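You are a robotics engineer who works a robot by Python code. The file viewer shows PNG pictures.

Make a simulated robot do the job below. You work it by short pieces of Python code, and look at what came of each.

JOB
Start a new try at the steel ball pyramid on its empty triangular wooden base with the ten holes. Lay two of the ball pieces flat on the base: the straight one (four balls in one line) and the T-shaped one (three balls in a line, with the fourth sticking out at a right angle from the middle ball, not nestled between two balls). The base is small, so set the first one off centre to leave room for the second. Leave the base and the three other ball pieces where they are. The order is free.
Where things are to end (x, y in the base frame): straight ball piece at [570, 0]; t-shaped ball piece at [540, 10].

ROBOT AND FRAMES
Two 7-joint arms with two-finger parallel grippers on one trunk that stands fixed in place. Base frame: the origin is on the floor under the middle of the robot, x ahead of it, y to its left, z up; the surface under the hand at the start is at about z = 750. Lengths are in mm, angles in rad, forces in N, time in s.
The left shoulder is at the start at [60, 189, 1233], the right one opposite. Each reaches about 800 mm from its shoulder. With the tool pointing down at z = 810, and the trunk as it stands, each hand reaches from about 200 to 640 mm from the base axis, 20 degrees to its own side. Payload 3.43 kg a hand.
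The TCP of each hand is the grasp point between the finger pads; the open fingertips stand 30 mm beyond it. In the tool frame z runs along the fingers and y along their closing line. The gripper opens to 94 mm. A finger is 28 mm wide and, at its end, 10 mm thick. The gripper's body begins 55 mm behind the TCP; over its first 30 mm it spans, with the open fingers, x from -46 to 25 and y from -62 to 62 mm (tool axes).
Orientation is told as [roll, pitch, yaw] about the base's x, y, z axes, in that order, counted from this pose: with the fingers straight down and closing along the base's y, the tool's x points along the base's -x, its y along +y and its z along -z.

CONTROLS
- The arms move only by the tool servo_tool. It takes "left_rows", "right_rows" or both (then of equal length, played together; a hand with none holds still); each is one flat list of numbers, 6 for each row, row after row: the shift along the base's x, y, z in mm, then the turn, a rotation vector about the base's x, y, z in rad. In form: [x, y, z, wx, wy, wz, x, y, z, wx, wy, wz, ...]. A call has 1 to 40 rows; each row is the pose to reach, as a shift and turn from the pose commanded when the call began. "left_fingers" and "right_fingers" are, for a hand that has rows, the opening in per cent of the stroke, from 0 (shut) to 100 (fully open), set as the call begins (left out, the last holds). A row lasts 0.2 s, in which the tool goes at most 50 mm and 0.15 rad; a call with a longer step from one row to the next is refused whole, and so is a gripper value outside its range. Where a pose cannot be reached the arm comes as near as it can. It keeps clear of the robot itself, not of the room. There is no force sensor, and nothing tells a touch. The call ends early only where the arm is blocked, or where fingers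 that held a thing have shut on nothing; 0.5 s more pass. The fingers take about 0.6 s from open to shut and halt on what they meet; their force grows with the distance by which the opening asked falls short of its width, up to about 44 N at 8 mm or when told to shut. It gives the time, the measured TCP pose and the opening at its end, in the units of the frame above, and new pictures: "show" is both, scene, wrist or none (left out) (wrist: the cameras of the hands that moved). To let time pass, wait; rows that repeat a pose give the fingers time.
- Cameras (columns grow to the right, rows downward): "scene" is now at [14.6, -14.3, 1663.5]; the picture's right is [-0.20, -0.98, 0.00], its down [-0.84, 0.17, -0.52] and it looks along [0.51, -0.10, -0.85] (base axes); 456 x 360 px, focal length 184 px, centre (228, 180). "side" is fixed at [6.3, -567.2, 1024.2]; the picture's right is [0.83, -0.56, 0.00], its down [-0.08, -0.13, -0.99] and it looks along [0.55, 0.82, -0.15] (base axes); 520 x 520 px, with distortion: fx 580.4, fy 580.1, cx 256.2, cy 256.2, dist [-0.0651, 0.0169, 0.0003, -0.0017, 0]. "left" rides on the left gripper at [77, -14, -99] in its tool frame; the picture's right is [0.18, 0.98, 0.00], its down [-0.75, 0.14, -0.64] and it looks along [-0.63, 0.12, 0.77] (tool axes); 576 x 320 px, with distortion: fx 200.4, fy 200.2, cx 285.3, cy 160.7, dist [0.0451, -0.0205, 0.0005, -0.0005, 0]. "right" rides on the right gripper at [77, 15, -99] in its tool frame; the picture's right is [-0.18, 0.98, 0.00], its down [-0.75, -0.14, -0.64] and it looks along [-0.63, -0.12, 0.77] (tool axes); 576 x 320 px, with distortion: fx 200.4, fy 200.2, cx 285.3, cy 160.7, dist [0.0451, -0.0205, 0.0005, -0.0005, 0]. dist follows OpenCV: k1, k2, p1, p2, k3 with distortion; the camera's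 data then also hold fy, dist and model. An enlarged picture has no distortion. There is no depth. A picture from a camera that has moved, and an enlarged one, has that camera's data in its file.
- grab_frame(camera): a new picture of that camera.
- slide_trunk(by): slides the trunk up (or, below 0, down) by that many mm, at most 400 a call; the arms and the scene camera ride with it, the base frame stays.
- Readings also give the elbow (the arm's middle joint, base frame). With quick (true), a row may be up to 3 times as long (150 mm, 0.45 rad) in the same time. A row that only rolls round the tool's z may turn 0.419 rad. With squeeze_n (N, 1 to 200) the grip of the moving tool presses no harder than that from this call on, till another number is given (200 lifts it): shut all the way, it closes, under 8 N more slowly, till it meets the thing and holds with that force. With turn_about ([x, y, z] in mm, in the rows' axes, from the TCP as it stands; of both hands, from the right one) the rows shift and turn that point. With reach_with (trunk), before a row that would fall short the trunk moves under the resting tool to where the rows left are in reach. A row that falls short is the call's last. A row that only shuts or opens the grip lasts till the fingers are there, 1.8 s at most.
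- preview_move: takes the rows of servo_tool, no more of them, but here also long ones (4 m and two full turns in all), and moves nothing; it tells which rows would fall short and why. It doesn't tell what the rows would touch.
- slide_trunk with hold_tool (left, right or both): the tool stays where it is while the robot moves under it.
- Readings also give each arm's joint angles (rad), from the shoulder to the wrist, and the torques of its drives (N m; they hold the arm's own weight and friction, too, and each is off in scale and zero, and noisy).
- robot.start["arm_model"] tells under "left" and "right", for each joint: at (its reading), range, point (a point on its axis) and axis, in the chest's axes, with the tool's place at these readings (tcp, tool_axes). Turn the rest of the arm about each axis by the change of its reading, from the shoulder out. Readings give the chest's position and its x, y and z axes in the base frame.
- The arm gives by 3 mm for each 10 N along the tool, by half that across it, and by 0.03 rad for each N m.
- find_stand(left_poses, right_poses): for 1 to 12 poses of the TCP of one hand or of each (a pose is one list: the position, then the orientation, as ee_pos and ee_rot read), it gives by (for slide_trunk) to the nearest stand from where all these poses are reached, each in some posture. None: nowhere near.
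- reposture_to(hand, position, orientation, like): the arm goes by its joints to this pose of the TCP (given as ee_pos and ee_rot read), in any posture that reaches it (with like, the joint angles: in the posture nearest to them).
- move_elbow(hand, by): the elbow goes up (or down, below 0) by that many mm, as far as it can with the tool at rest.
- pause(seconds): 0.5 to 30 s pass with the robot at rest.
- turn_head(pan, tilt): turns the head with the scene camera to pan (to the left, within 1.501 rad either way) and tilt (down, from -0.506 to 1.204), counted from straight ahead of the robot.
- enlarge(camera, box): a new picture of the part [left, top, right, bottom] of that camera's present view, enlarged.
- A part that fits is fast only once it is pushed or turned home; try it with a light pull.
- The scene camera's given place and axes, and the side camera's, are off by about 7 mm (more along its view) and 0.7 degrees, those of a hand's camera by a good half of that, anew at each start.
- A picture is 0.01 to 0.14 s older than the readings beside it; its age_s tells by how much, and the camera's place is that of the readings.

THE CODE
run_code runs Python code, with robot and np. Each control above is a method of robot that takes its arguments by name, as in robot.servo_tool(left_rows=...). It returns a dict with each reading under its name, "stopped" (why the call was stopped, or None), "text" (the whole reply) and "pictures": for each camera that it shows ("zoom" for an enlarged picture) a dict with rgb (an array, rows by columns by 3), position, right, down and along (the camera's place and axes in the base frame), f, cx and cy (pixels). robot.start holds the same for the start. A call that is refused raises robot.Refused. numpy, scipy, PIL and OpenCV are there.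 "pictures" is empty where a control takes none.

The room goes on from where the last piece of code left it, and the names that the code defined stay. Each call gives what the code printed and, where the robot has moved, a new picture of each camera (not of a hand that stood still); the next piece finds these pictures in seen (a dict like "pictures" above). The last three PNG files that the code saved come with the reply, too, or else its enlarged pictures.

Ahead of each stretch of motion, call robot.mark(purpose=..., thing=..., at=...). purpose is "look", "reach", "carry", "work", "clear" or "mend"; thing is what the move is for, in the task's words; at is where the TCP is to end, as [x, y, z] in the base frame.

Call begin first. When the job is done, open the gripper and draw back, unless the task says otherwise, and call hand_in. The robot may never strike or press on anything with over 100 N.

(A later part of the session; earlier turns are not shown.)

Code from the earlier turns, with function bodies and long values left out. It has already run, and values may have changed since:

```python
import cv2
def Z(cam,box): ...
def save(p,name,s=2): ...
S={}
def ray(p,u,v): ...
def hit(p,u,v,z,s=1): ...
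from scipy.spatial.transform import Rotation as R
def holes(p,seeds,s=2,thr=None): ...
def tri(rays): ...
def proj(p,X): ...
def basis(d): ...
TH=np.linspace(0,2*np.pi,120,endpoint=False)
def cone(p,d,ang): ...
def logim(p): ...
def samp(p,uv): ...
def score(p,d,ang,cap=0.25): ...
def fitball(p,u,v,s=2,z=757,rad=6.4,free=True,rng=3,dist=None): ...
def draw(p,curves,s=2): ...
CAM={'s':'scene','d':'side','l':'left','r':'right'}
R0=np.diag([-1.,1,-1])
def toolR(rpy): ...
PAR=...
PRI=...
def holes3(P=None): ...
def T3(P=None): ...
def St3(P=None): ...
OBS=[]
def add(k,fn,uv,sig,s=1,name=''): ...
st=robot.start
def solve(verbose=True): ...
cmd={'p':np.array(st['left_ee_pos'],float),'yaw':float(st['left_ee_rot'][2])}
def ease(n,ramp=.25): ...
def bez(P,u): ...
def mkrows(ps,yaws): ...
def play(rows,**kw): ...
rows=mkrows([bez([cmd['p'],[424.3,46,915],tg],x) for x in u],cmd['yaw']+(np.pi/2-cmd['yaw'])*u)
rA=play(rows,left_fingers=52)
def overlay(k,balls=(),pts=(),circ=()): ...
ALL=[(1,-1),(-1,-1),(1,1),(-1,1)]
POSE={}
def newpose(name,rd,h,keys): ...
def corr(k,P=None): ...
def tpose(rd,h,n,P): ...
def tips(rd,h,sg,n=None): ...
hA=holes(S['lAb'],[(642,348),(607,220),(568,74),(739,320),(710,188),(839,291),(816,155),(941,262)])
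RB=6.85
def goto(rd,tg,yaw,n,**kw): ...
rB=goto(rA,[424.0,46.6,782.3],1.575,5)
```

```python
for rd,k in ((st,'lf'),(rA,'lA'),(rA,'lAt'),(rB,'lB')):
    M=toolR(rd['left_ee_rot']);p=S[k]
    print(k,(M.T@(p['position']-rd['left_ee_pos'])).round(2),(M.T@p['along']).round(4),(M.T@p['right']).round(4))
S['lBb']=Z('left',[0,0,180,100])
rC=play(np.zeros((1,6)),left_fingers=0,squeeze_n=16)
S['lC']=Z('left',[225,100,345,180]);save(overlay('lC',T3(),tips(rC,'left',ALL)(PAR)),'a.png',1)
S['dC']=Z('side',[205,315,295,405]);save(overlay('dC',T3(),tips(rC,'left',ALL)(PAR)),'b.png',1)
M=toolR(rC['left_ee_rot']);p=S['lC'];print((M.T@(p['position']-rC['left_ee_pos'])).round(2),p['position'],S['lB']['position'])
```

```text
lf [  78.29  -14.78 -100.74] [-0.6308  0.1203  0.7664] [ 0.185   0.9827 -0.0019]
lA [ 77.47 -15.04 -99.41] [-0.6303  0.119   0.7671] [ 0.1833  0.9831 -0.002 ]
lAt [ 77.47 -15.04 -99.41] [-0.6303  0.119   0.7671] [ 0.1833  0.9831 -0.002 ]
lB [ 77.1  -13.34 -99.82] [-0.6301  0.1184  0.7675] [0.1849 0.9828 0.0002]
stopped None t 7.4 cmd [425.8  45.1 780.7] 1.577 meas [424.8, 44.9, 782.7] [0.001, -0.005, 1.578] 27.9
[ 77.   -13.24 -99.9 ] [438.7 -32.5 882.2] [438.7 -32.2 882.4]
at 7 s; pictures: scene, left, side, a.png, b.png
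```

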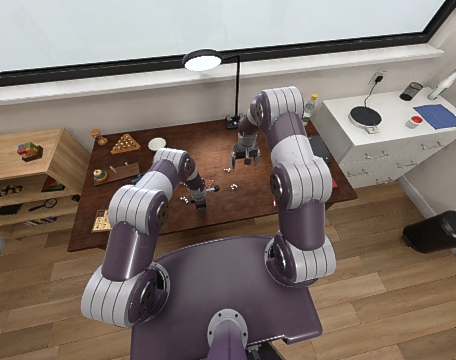

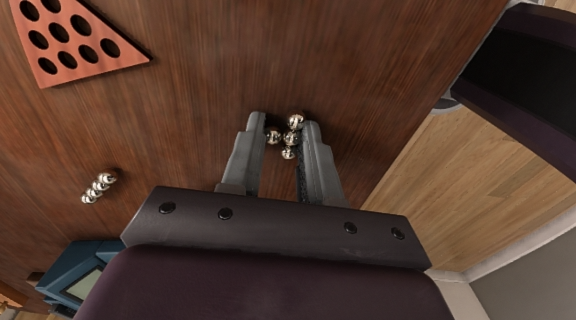

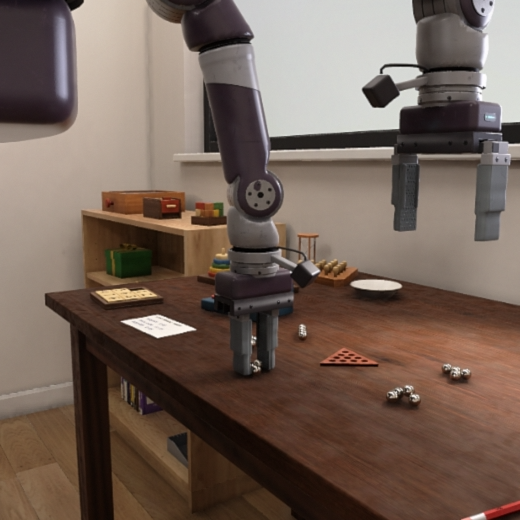

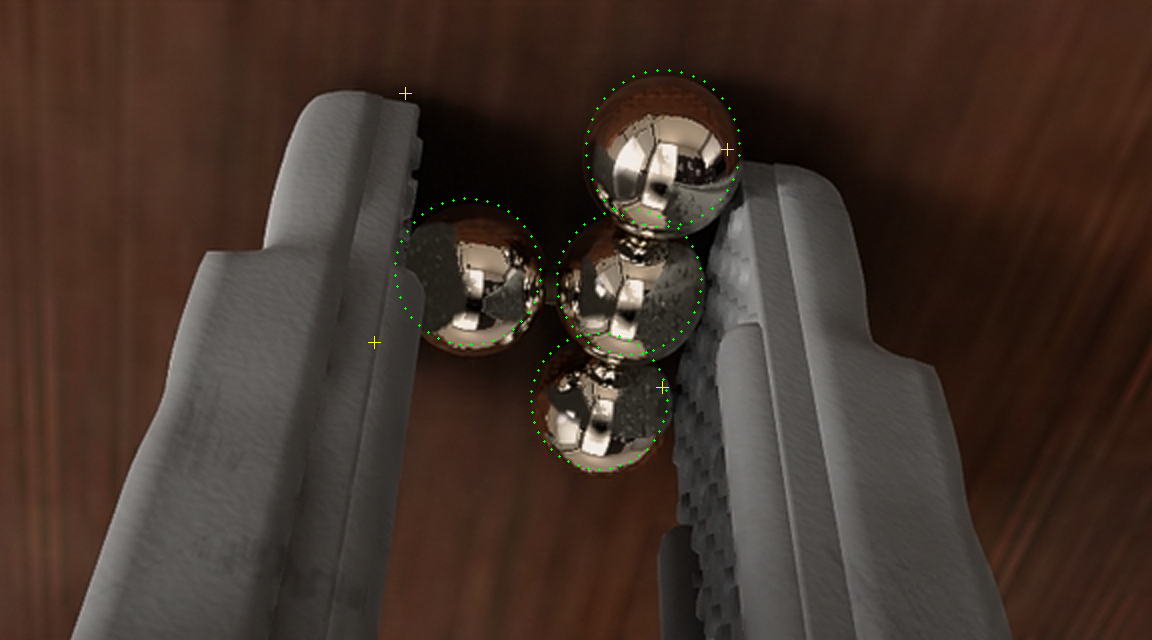

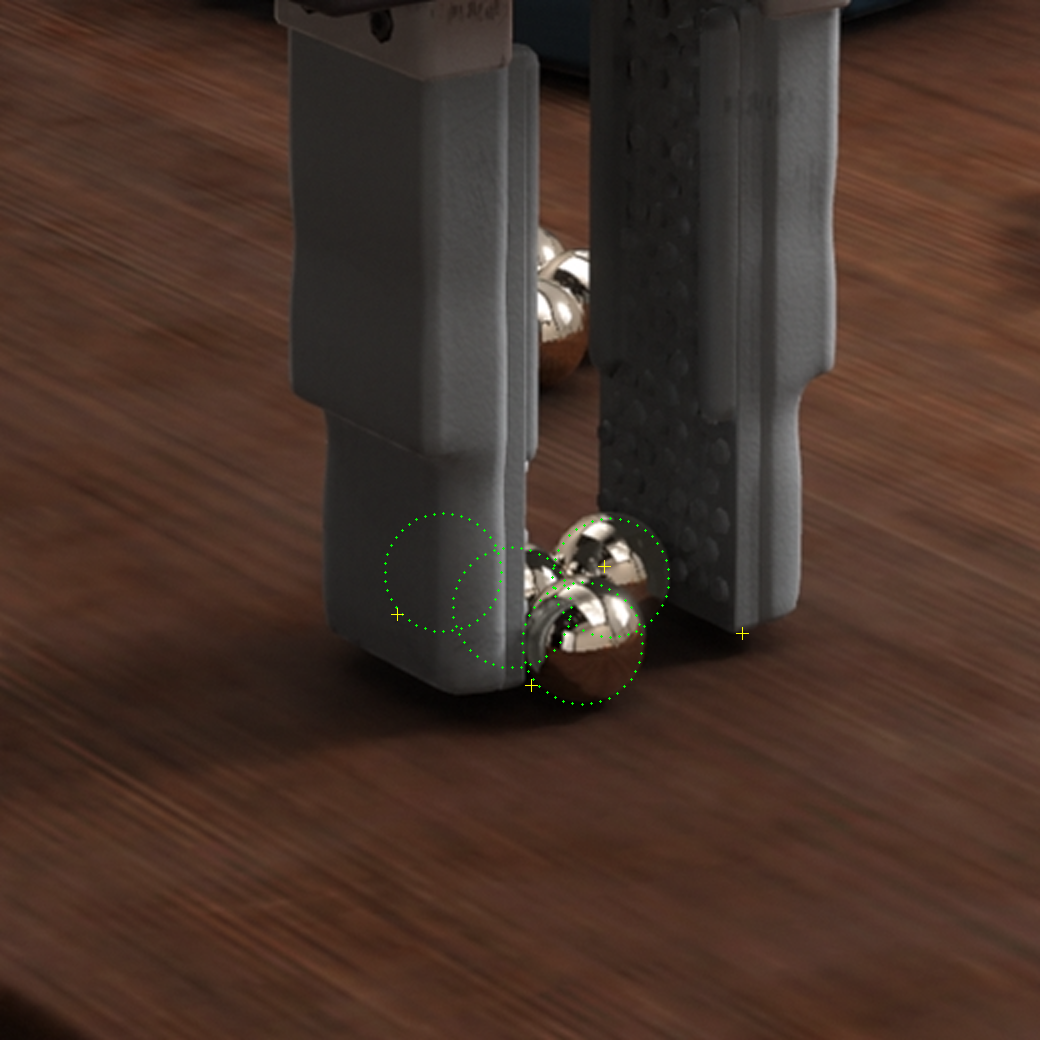

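```python
MP=np.array([77.3,-14.3,-99.4]);al=np.array([-0.6304,0.1192,0.7670]);al/=np.linalg.norm(al)
ri=np.array([0.1844,0.9829,-0.001]);ri-=al*(ri@al);ri/=np.linalg.norm(ri);MA=np.c_[ri,np.cross(al,ri),al]
def fromcam(k,w):
    p=S[k];A=np.c_[p['right'],p['down'],p['along']];M=A@MA.T
    return {'left_ee_pos':p['position']-M@MP,'left_ee_rot':R.from_matrix(M@R0.T).as_euler('xyz'),'left_width':w}
c0,cA,cB,cC=fromcam('lf',93.9),fromcam('lA',49.3),fromcam('lB',49.3),fromcam('lC',27.9)
for c in (c0,cA,cB,cC):print(c['left_ee_pos'].round(1),c['left_ee_rot'].round(4))
newpose('B',rB,'left',['lB','lBb','lC'])
OBS[:]=[o for o in OBS if o[4]!='tips' and not(o[0]=='lA')]
add('lf',tips(c0,'left',ALL,'0'),[(340,133),(343,258),(835,219),(787,326)],1,2,'tips')
add('dfl',tips(c0,'left',[(1,1),(-1,1),(1,-1)],'0'),[(263,868),(451,854),(592,940)],1.2,2,'tips')
add('dfr',tips(st,'right',[(1,1),(-1,1),(1,-1)],'R'),[(113,851),(243,838),(704,921)],3,2,'tips')
add('dA',tips(cA,'left',[(1,-1),(-1,-1),(1,1)],'A'),[(756,484),(625,429),(407,553)],1.2,2,'tips')
add('lAt',tips(cA,'left',[(1,-1),(1,1)],'A'),[(221,324),(948,451)],1.5,2,'tips')
add('lB',tips(cB,'left',[(1,-1),(1,1),(-1,1)],'B'),[(302,84),(847,179),(770,409)],1.5,2,'tips')
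add('dB',tips(cB,'left',[(1,-1),(1,1)],'B'),[(810,616),(449,703)],1.2,2,'tips')
add('lB',T3,[(607,403),(636,287),(671,152),(479,276)],1.5,2,'T')
add('lAt',T3,[(614,463),(643,316),(674,152),(468,303)],1.5,2,'T')
add('lAs',St3,[(445,420),(502,352),(562,280),(624,202)],1.5,2,'St')
idx=[0,1,4,5,7,8,9]
hB=holes(S['lBb'],proj(corr('lBb'),holes3()[idx])*2);print(hB.round(1))
add('lBb',lambda P:holes3(P)[[0,1,4,5,7,8,9]],hB[:,:2],.6,name='holes')
solve()
# T in the tool frame
tC,MC=tpose(cC,'left','B',PAR)
Tw=np.array([hit(corr('lC'),u,v,PAR['zt'][0]+RB,2) for u,v in [(600,405),(632,289),(666,156),(470,280)]])
Tt=(Tw-tC)@MC;print(Tw.round(1),Tt.round(2),sep='\n')
yawT=-1.778;Mp=toolR([0,0,yawT]);ztop=PAR['zt'][0]+PAR['th'][0]
placeT=holes3()[9]+[0,0,RB]-Mp@Tt[3];print('place',placeT.round(1));Tp=placeT+Tt@Mp.T;print(Tp.round(1),Tp.mean(0))
print('dist to holes',np.linalg.norm(Tp[:,None,:2]-holes3()[None,:,:2],axis=2).min(1).round(1))
```

```text
[402.3 234.6 947.8] [ 0.001   0.0013 -0.0005]
[423.3  47.3 823.6] [ 0.0029 -0.0007  1.5677]
[424.   45.2 783.2] [-0.0024 -0.0026  1.5785]
[423.9  45.1 783.1] [-0.0005 -0.0044  1.5784]
[[ 193.5  220.1 1929.9]
 [ 162.3  142.6 2438.9]
 [ 252.2  204.1 2034.1]
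 [ 225.2  123.9 2571. ]
 [ 313.1  187.6 2155.8]
 [ 290.5  104.4 2735.2]
 [ 375.8  170.3 2271.1]]
scene [ 2.697 -1.029  9.864  0.001 -0.011 -0.009] +- [2.815 3.022 2.342 0.003 0.003 0.002]
side [-1.188  2.274 -3.751 -0.002  0.008 -0.002] +- [1.358 0.89  1.428 0.001 0.002 0.001]
left [ 2.832 -1.424 -6.229 -0.005 -0.005 -0.003] +- [0.286 0.36  0.518 0.002 0.002 0.001]
right [-0.414 -1.233  5.809 -0.    -0.001 -0.003] +- [0.854 1.21  1.317 0.003 0.003 0.002]
base [557.142   5.022  -0.12   14.964] +- [0.393 0.419 0.002 0.031]
zt [750.464] +- [0.515]
th [4.46] +- [0.128]
fin [13.806  0.784 29.922] +- [0.114 0.106 0.39 ]
T [416.16   58.95  416.263  44.534 416.352  30.094 431.327  46.352] +- [0.33  0.355 0.333 0.353 0.338 0.353 0.331 0.354]
St [581.036 135.34    0.898  14.561] +- [0.48  0.485 0.005 0.127]
e0 [ 0.165  0.26  -0.235 -0.001 -0.001  0.   ] +- [0.38  0.422 0.351 0.001 0.001 0.001]
eR [-0.035  0.045 -0.03  -0.    -0.     0.   ] +- [0.47  0.456 0.408 0.001 0.001 0.001]
eA [-0.284 -0.377  0.232 -0.     0.     0.   ] +- [0.312 0.314 0.302 0.001 0.001 0.001]
eB [ 0.152  0.131  0.093 -0.     0.    -0.001] +- [0.315 0.318 0.326 0.001 0.001 0.001]
[('sb', 'holes', 0.1), ('rb', 'holes', 0.08), ('lb', 'holes', 0.07), ('db', 'holes', 0.07), ('lt', 'T', 0.56), ('st', 'T', 0.49), ('dt', 'T', 0.67), ('ss', 'St', 0.51), ('rs', 'St', 0.22), ('dt', 'St', 0.21), ('lAb', 'holes', 0.09), ('lf', 'tips', 0.42), ('dfl', 'tips', 0.49), ('dfr', 'tips', 0.48), ('dA', 'tips', 0.46), ('lAt', 'tips', 0.62), ('lB', 'tips', 0.4), ('dB', 'tips', 0.55), ('lB', 'T', 0.55), ('lAt', 'T', 0.9), ('lAs', 'St', 0.55), ('lBb', 'holes', 0.08)] 24.695522765435577
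[[416.7  59.  757.3]
 [416.5  44.8 757.3]
 [416.5  30.3 757.3]
 [431.8  46.8 757.3]]
[[-13.72   7.24  25.97]
 [  0.53   7.55  25.91]
 [ 14.99   7.63  25.85]
 [ -1.36  -7.78  25.93]]
place [539.3   7.9 787.7]
[[543.6  -7.1 761.7]
 [546.8   6.8 761.8]
 [549.9  21.  761.9]
 [531.4   8.1 761.8]] [542.90614376   7.21033239 761.78678858]
dist to holes [6.2 7.4 8.4 0. ]
at 7 s; pictures: none, as the robot has not moved
```

```python
off=cmd['p']-tC;print(off)
p0=cmd['p'].copy();p1=placeT+[0,0,10]+off
n=31;t=np.arange(1,n+1)/n
def prof(t,a,b,ramp=.25):
    e=np.r_[0,ease(400,ramp)];return np.interp(np.clip((t-a)/(b-a),0,1),np.linspace(0,1,401),e)
sxy=prof(t,.05,.88,.3);sy=prof(t,.04,.97,.18)
z=p0[2]+45*prof(t,0,.2,.5)-(45-(p1[2]-p0[2]))*prof(t,.75,1,.5)
ps=np.c_[p0[:2]+np.outer(sxy,(p1-p0)[:2]),z]
rows=mkrows(ps,cmd['yaw']+(yawT-cmd['yaw'])*sy)
robot.mark(purpose='carry',thing='t-shaped ball piece',at=[float(x) for x in placeT.round(1)])
rD=play(rows)
S['lD']=Z('left',[205,75,365,185]);cD=fromcam('lD',rD['left_width']);print(cD)
tD,MD=tpose(cD,'left',None,PAR)
save(overlay('lD',tD+Tt@MD.T,tips(cD,'left',ALL)(PAR),holes3()),'a.png',1)
S['dD']=Z('side',[305,305,392,392]);save(overlay('dD',tD+Tt@MD.T,tips(cD,'left',ALL)(PAR),holes3()),'b.png',1)
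S['rD']=Z('right',[365,25,473,93]);save(overlay('rD',tD+Tt@MD.T,tips(cD,'left',ALL)(PAR),holes3()),'c.png',1)
```

```text
[ 1.78450245 -0.16004975 -2.52931765]
max step 13.7 0.142 31
stopped None t 13.8 cmd [541.1   7.7 795.2] -1.778 meas [539.1, 7.9, 796.0] [-0.001, 0.003, -1.772] 27.9
{'left_ee_pos': array([539.02034853,   8.05589216, 797.32308777]), 'left_ee_rot': array([-0.00156636,  0.00329878, -1.77143028]), 'left_width': 27.9}
at 14 s; pictures: scene, left, side, a.png, b.png, c.png
```

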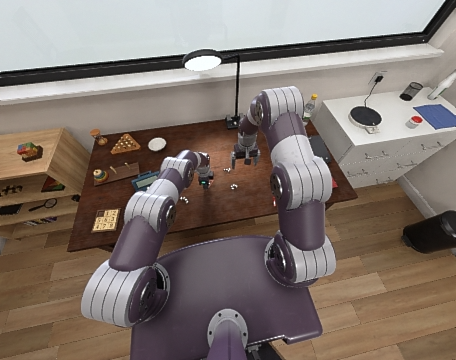

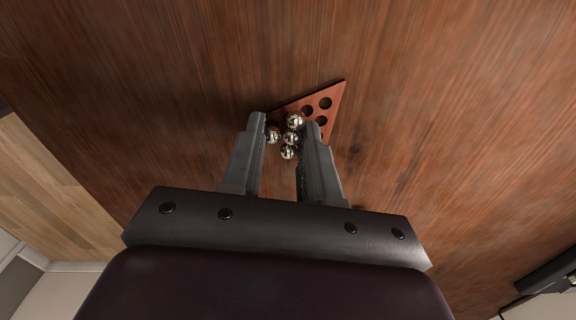

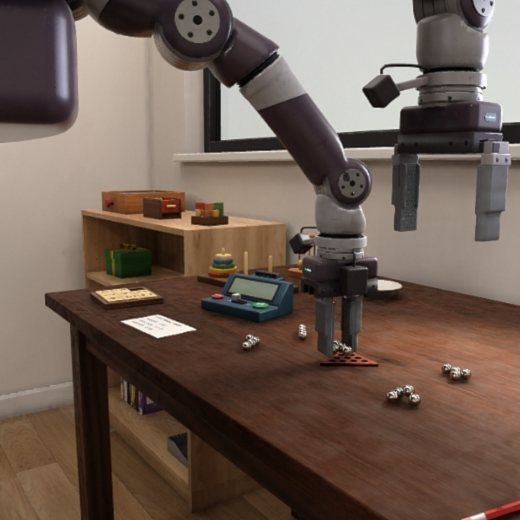

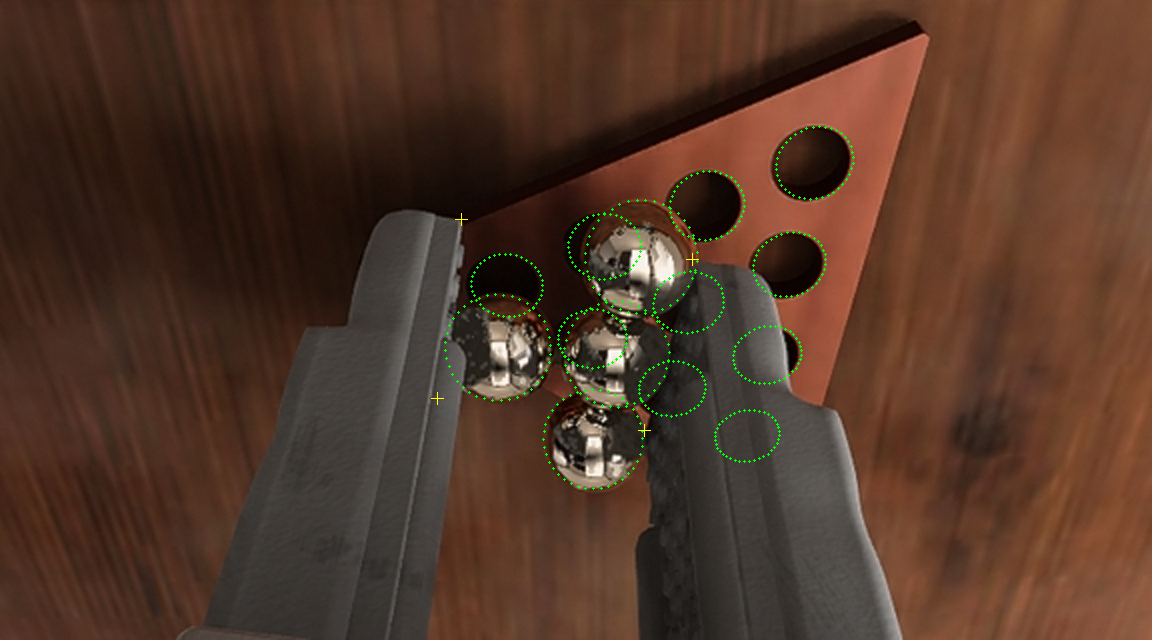

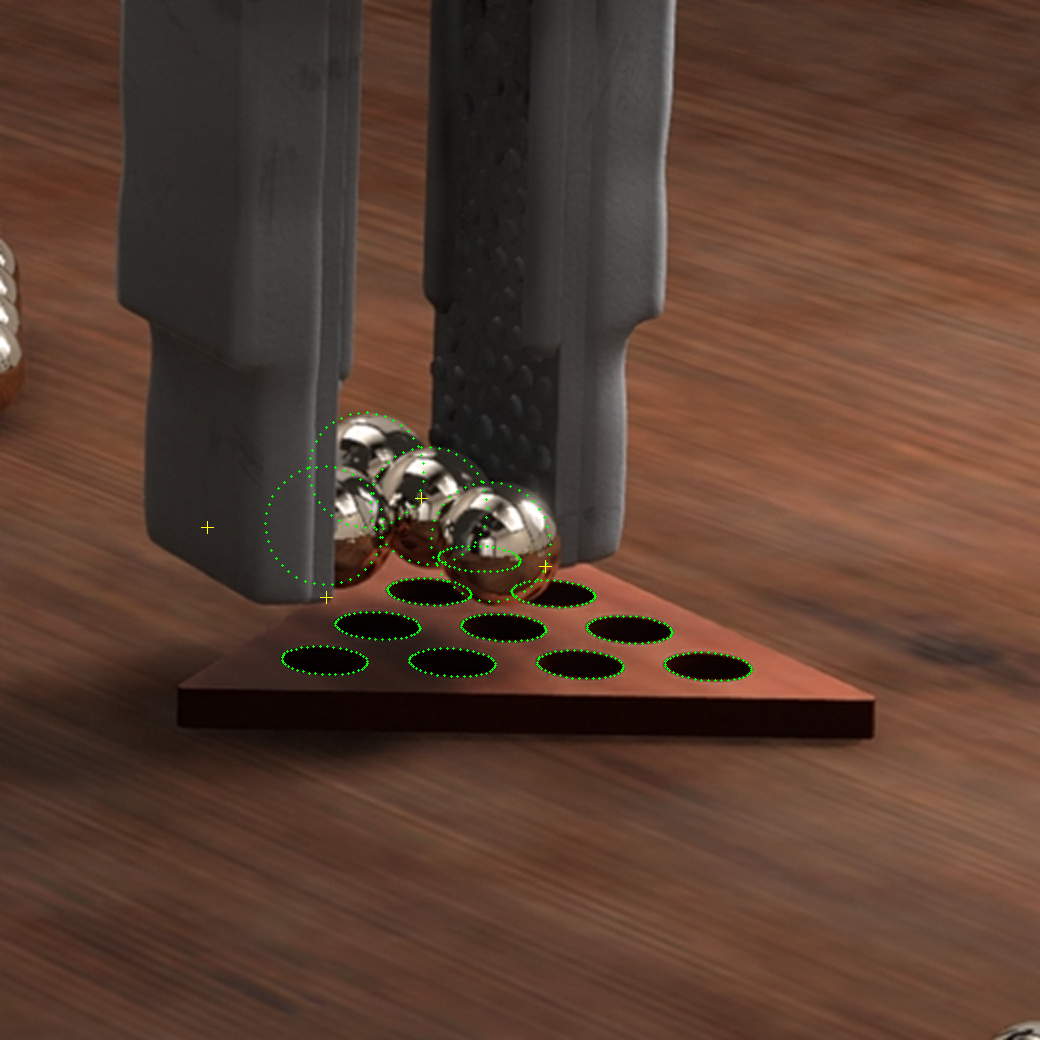

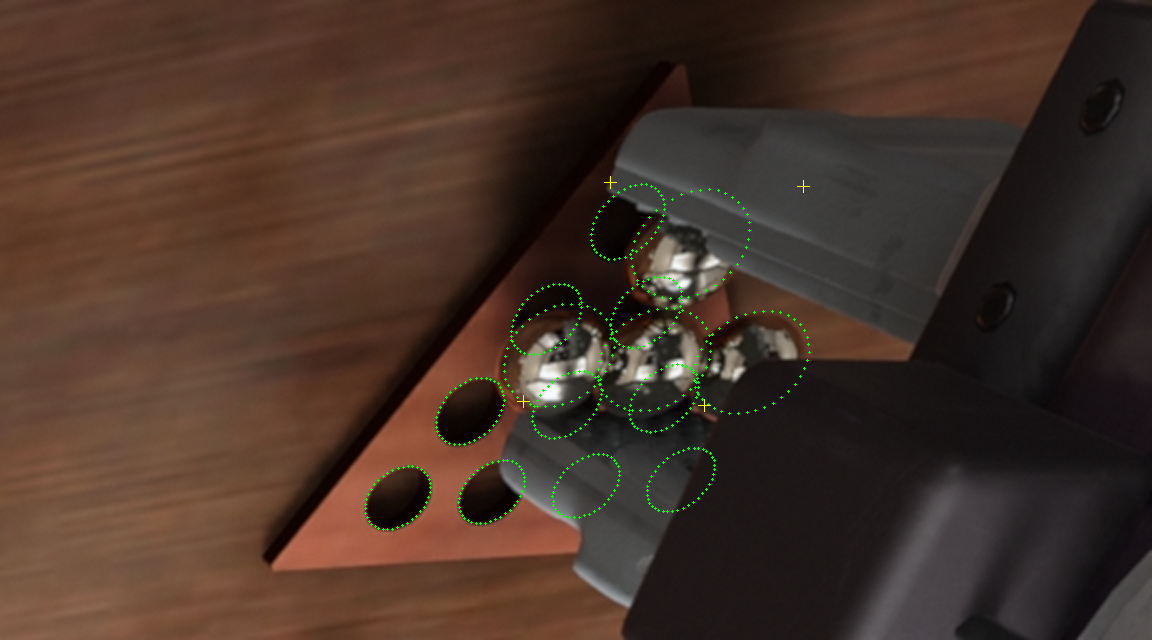

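```python
u=ease(4);rE=play(mkrows([cmd['p']+np.array([0,-.1,-9.5])*x for x in u],cmd['yaw']+0*u))
S['lE']=Z('left',[205,75,365,185]);cE=fromcam('lE',rE['left_width']);print(cE)
tE,ME=tpose(cE,'left',None,PAR);print((tE+Tt@ME.T).round(1))
save(overlay('lE',Tp,tips(cE,'left',ALL)(PAR),holes3()),'a.png',1)
S['dE']=Z('side',[305,305,392,392]);save(overlay('dE',Tp,tips(cE,'left',ALL)(PAR),holes3()),'b.png',1)
S['rE']=Z('right',[365,25,473,93]);POSE['rE']=POSE['rb'];save(overlay('rE',Tp,tips(cE,'left',ALL)(PAR),holes3()),'c.png',1)
```

```text
max step 3.2 0.0 4
stopped None t 14.9 cmd [541.1   7.6 785.7] -1.778 meas [540.2, 7.1, 787.1] [-0.003, 0.004, -1.78] 27.9
{'left_ee_pos': array([539.27124738,   6.78944428, 787.77140892]), 'left_ee_rot': array([-0.00484146,  0.00077075, -1.78012646]), 'left_width': 27.9}
[[543.4  -8.1 761.8]
 [546.6   5.8 761.8]
 [549.7  19.9 761.9]
 [531.3   7.1 761.9]]
at 15 s; pictures: scene, left, side, a.png, b.png, c.png
```

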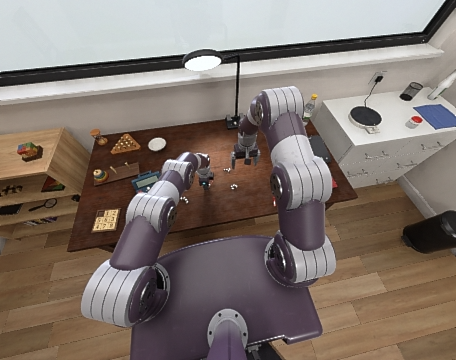

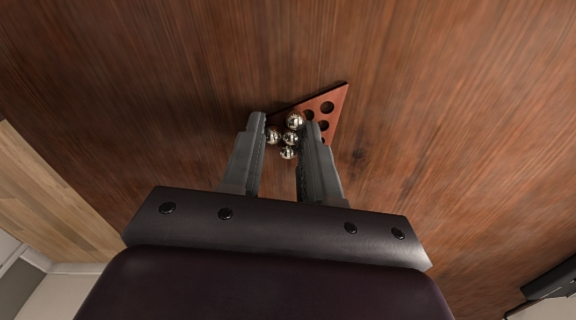

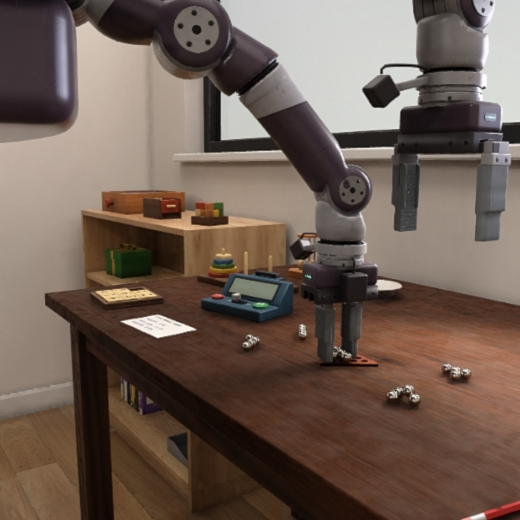

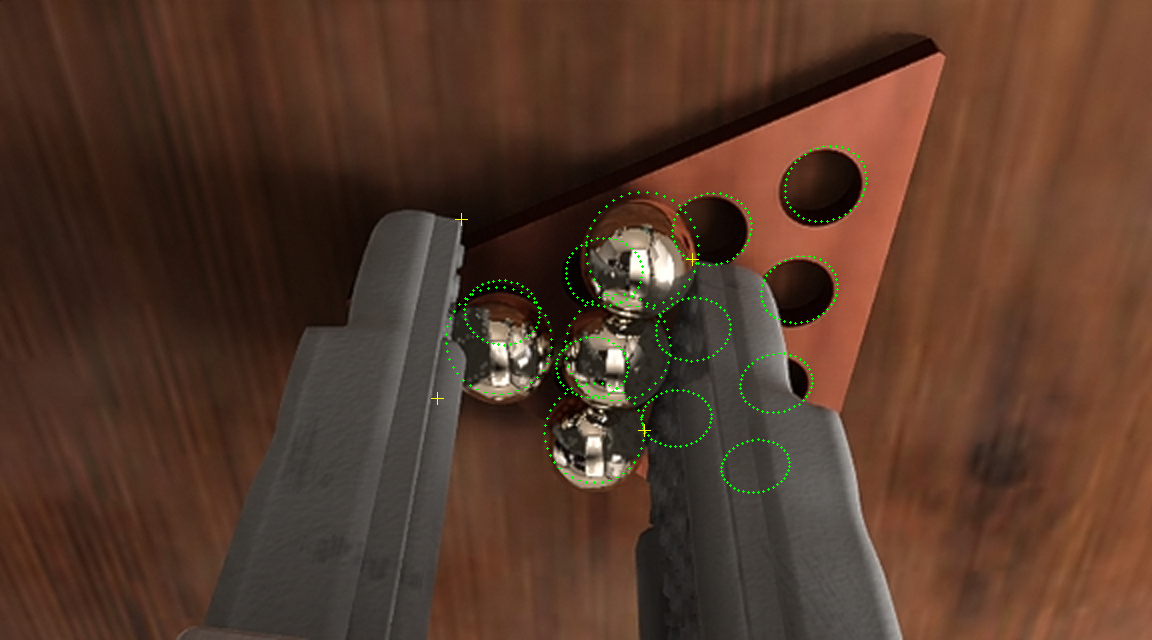

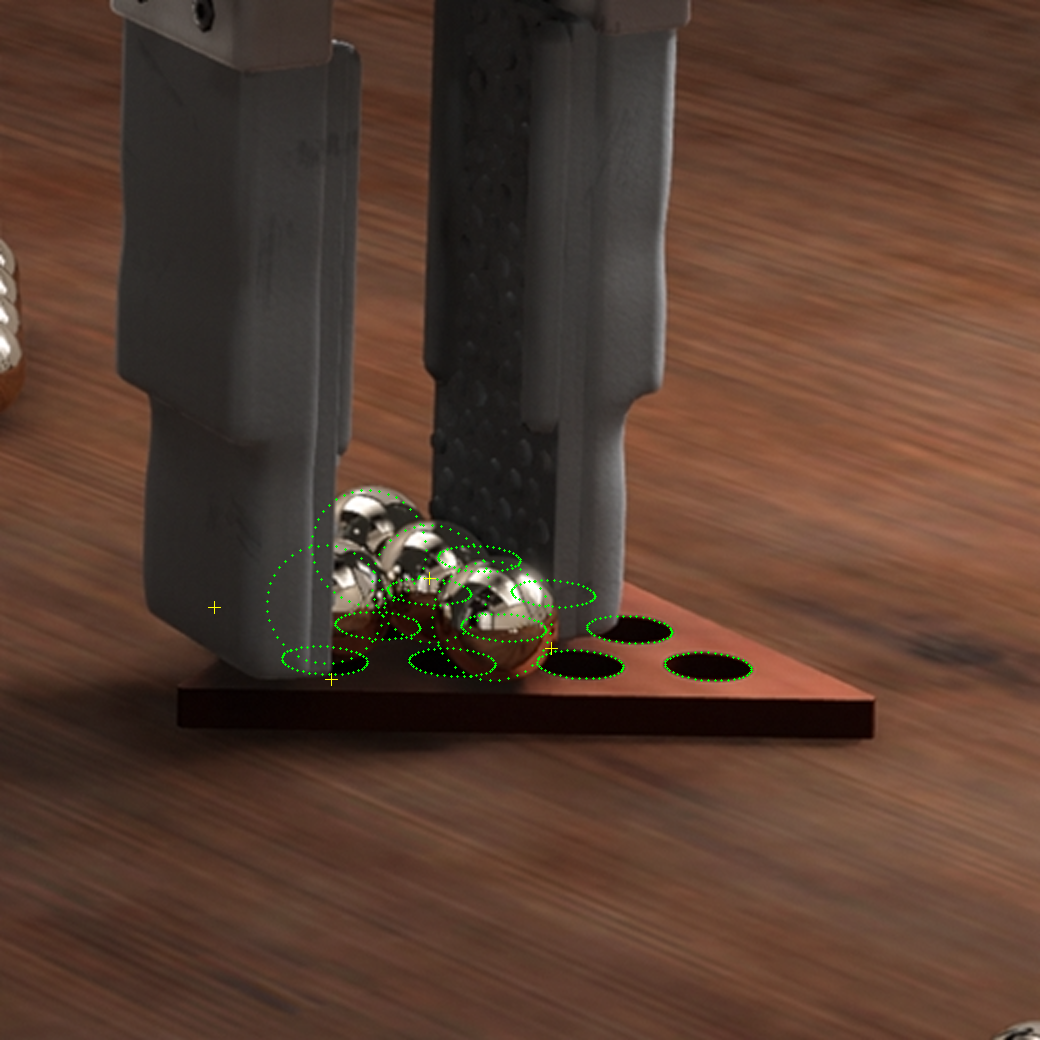

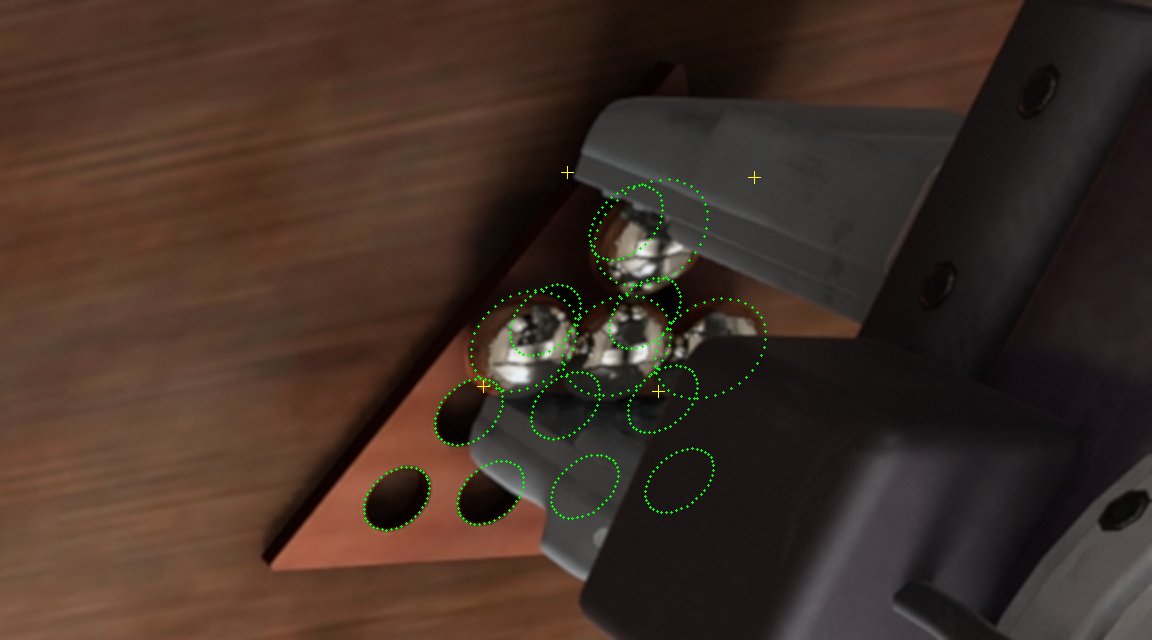

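```python
robot.mark(purpose='clear',thing='t-shaped ball piece',at=[539.3,7.5,787.7])
rF=play(np.zeros((1,6)),left_fingers=48)
S['lF']=Z('left',[205,75,365,185]);cF=fromcam('lF',rF['left_width'])
save(overlay('lF',Tp),'a.png',1)
S['dF']=Z('side',[305,305,392,392]);save(overlay('dF',Tp),'b.png',1)
S['rF']=Z('right',[365,25,473,93]);POSE['rF']=POSE['rb'];save(overlay('rF',Tp),'c.png',1)
```

```text
stopped None t 15.5 cmd [541.1   7.6 785.7] -1.778 meas [540.5, 7.5, 786.7] [-0.003, 0.004, -1.78] 45.3
at 16 s; pictures: scene, left, side, a.png, b.png, c.png
```

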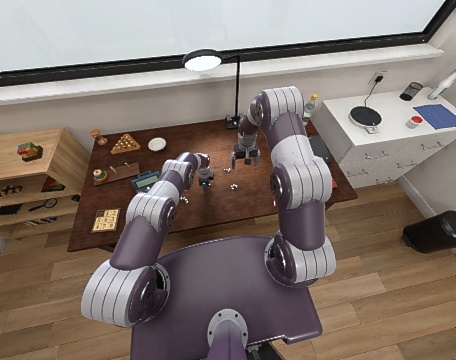

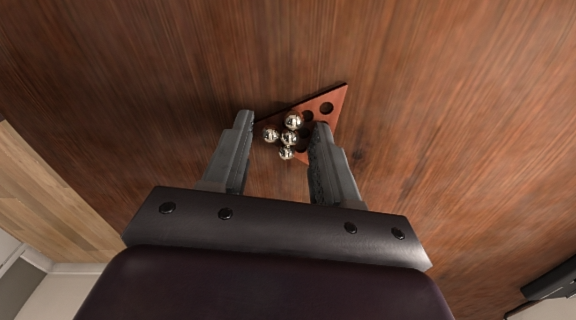

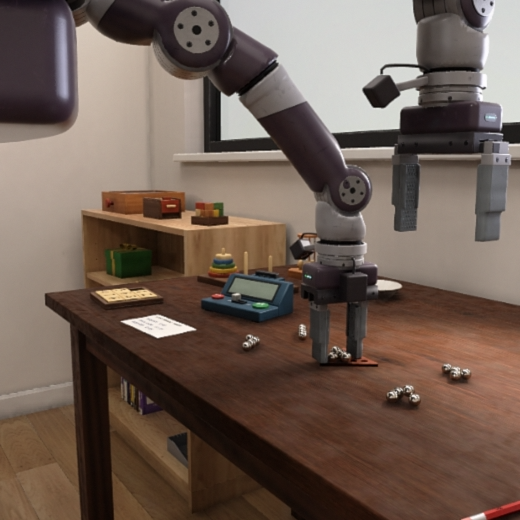

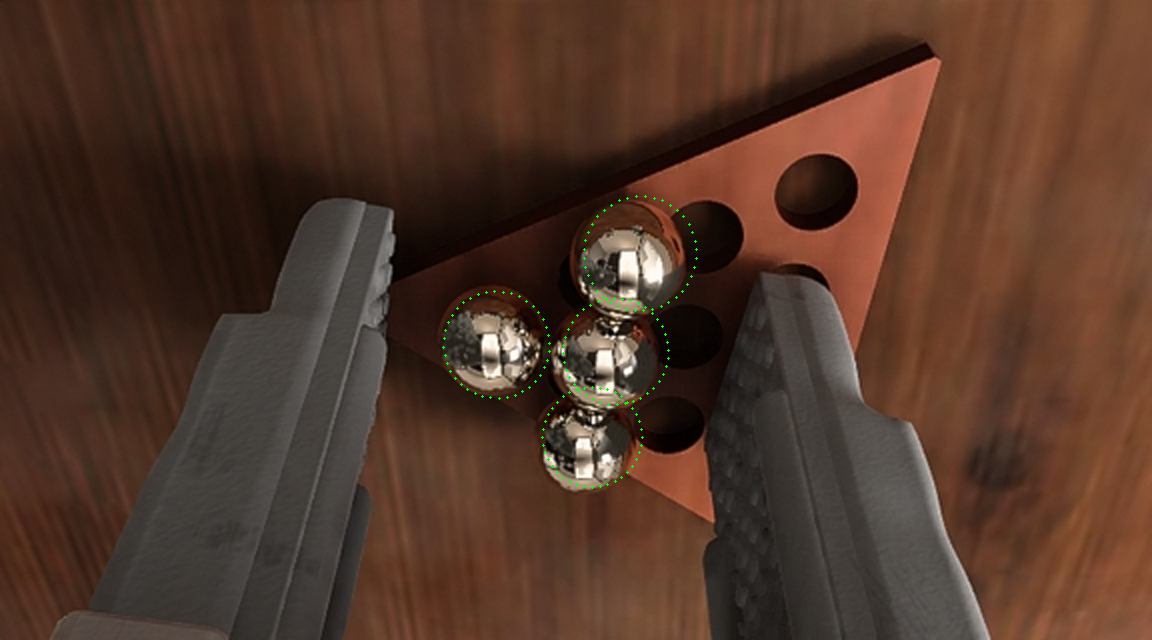

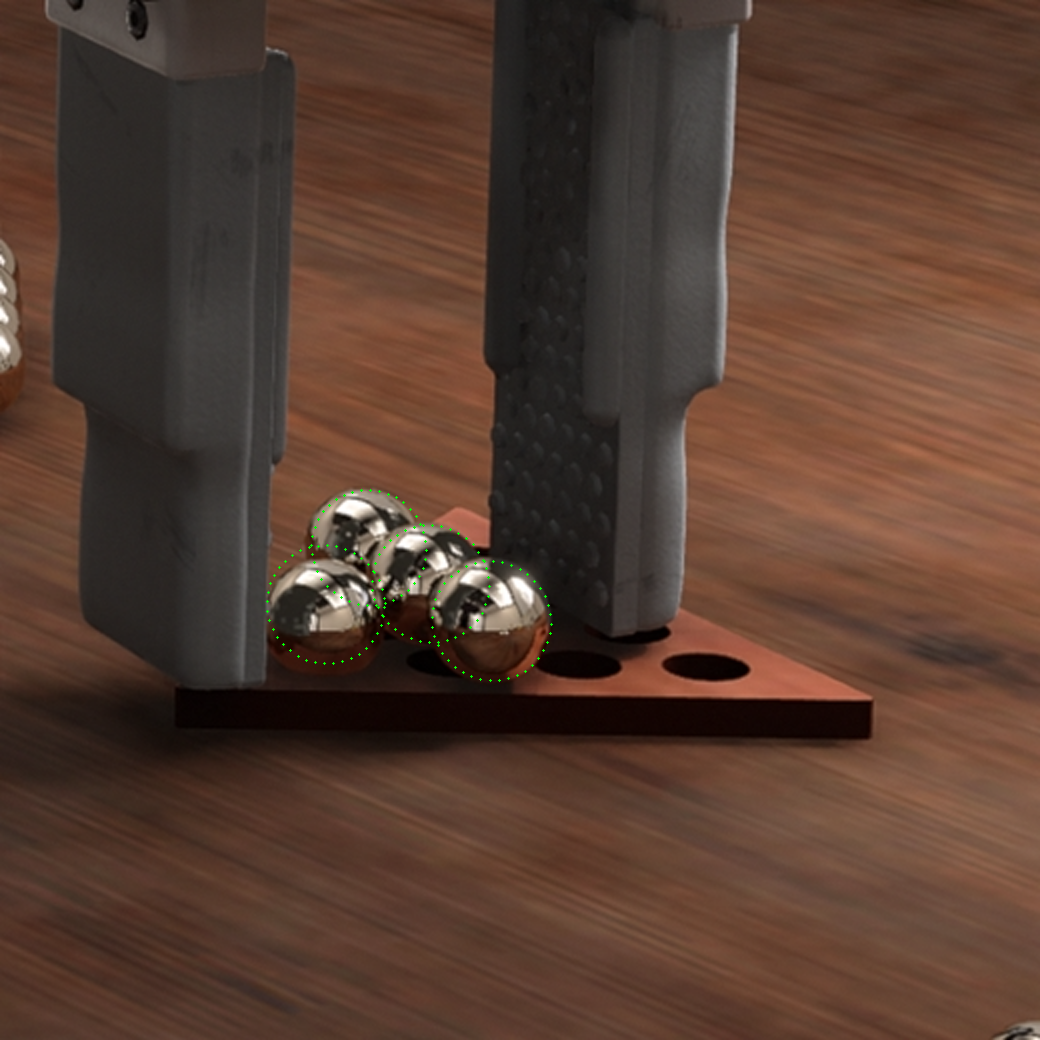

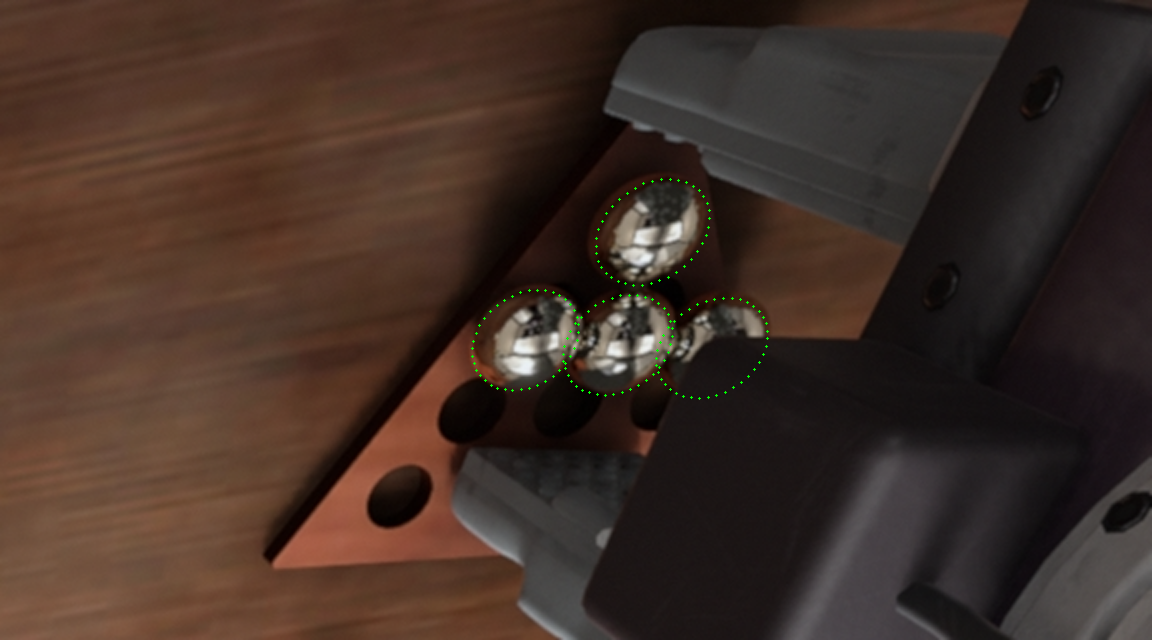

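```python
off=np.array([1.5,0,-2.2])
gS=np.r_[PAR['St'][:2],783.6];yawS=PAR['St'][2]-np.pi/2
p0=cmd['p'].copy();p1=gS+[0,0,24]+off
n=14;t=np.arange(1,n+1)/n
sxy=prof(t,.14,.95,.35);sy=prof(t,.16,.97,.22)
z=p0[2]+48*prof(t,0,.36,.5)-(48-(p1[2]-p0[2]))*prof(t,.62,1,.5)
rows=mkrows(np.c_[p0[:2]+np.outer(sxy,(p1-p0)[:2]),z],cmd['yaw']+(yawS-cmd['yaw'])*sy);print(rows.round(2))
robot.mark(purpose='reach',thing='straight ball piece',at=[float(x) for x in gS.round(1)])
rG=play(rows,left_fingers=80)
S['lG']=Z('left',[195,70,375,180]);cG=fromcam('lG',rG['left_width']);print(cG,gS,yawS)
save(overlay('lG',St3(),tips(cG,'left',ALL)(PAR)),'a.png',1)
S['dG']=Z('side',[265,270,385,390]);save(overlay('dG',St3(),tips(cG,'left',ALL)(PAR),holes3()[:4]),'b.png',1)
S['lGb']=Z('left',[20,0,200,110]);save(overlay('lGb',Tp,circ=holes3()[:4]),'c.png',1)
```

```text
max step 18.5 0.125 14
[[  0.     0.     2.29   0.     0.     0.  ]
 [  0.     0.    14.46   0.     0.     0.  ]
 [  0.32   0.99  32.9    0.     0.     0.01]
 [  2.2    6.77  45.46   0.     0.     0.07]
 [  6.18  19.04  48.     0.     0.     0.19]
 [ 11.58  35.67  48.     0.     0.     0.31]
 [ 17.2   53.    48.     0.     0.     0.44]
 [ 22.82  70.34  48.     0.     0.     0.56]
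 [ 28.45  87.67  47.96   0.     0.     0.69]
 [ 33.98 104.73  45.48   0.     0.     0.81]
 [ 38.44 118.45  37.42   0.     0.     0.94]
 [ 40.84 125.87  27.18   0.     0.     1.05]
 [ 41.44 127.72  20.88   0.     0.     1.1 ]
 [ 41.45 127.75  19.73   0.     0.     1.11]]
stopped None t 18.9 cmd [582.5 135.3 805.4] -0.673 meas [580.8, 136.4, 806.0] [-0.002, 0.002, -0.671] 74.9
{'left_ee_pos': array([580.16969692, 134.93770582, 807.3351759 ]), 'left_ee_rot': array([-0.00609958,  0.00110486, -0.6709197 ]), 'left_width': 74.9} [581.0362239  135.33991297 783.6       ] -0.6728794919545098
at 19 s; pictures: scene, left, side, a.png, b.png, c.png
```

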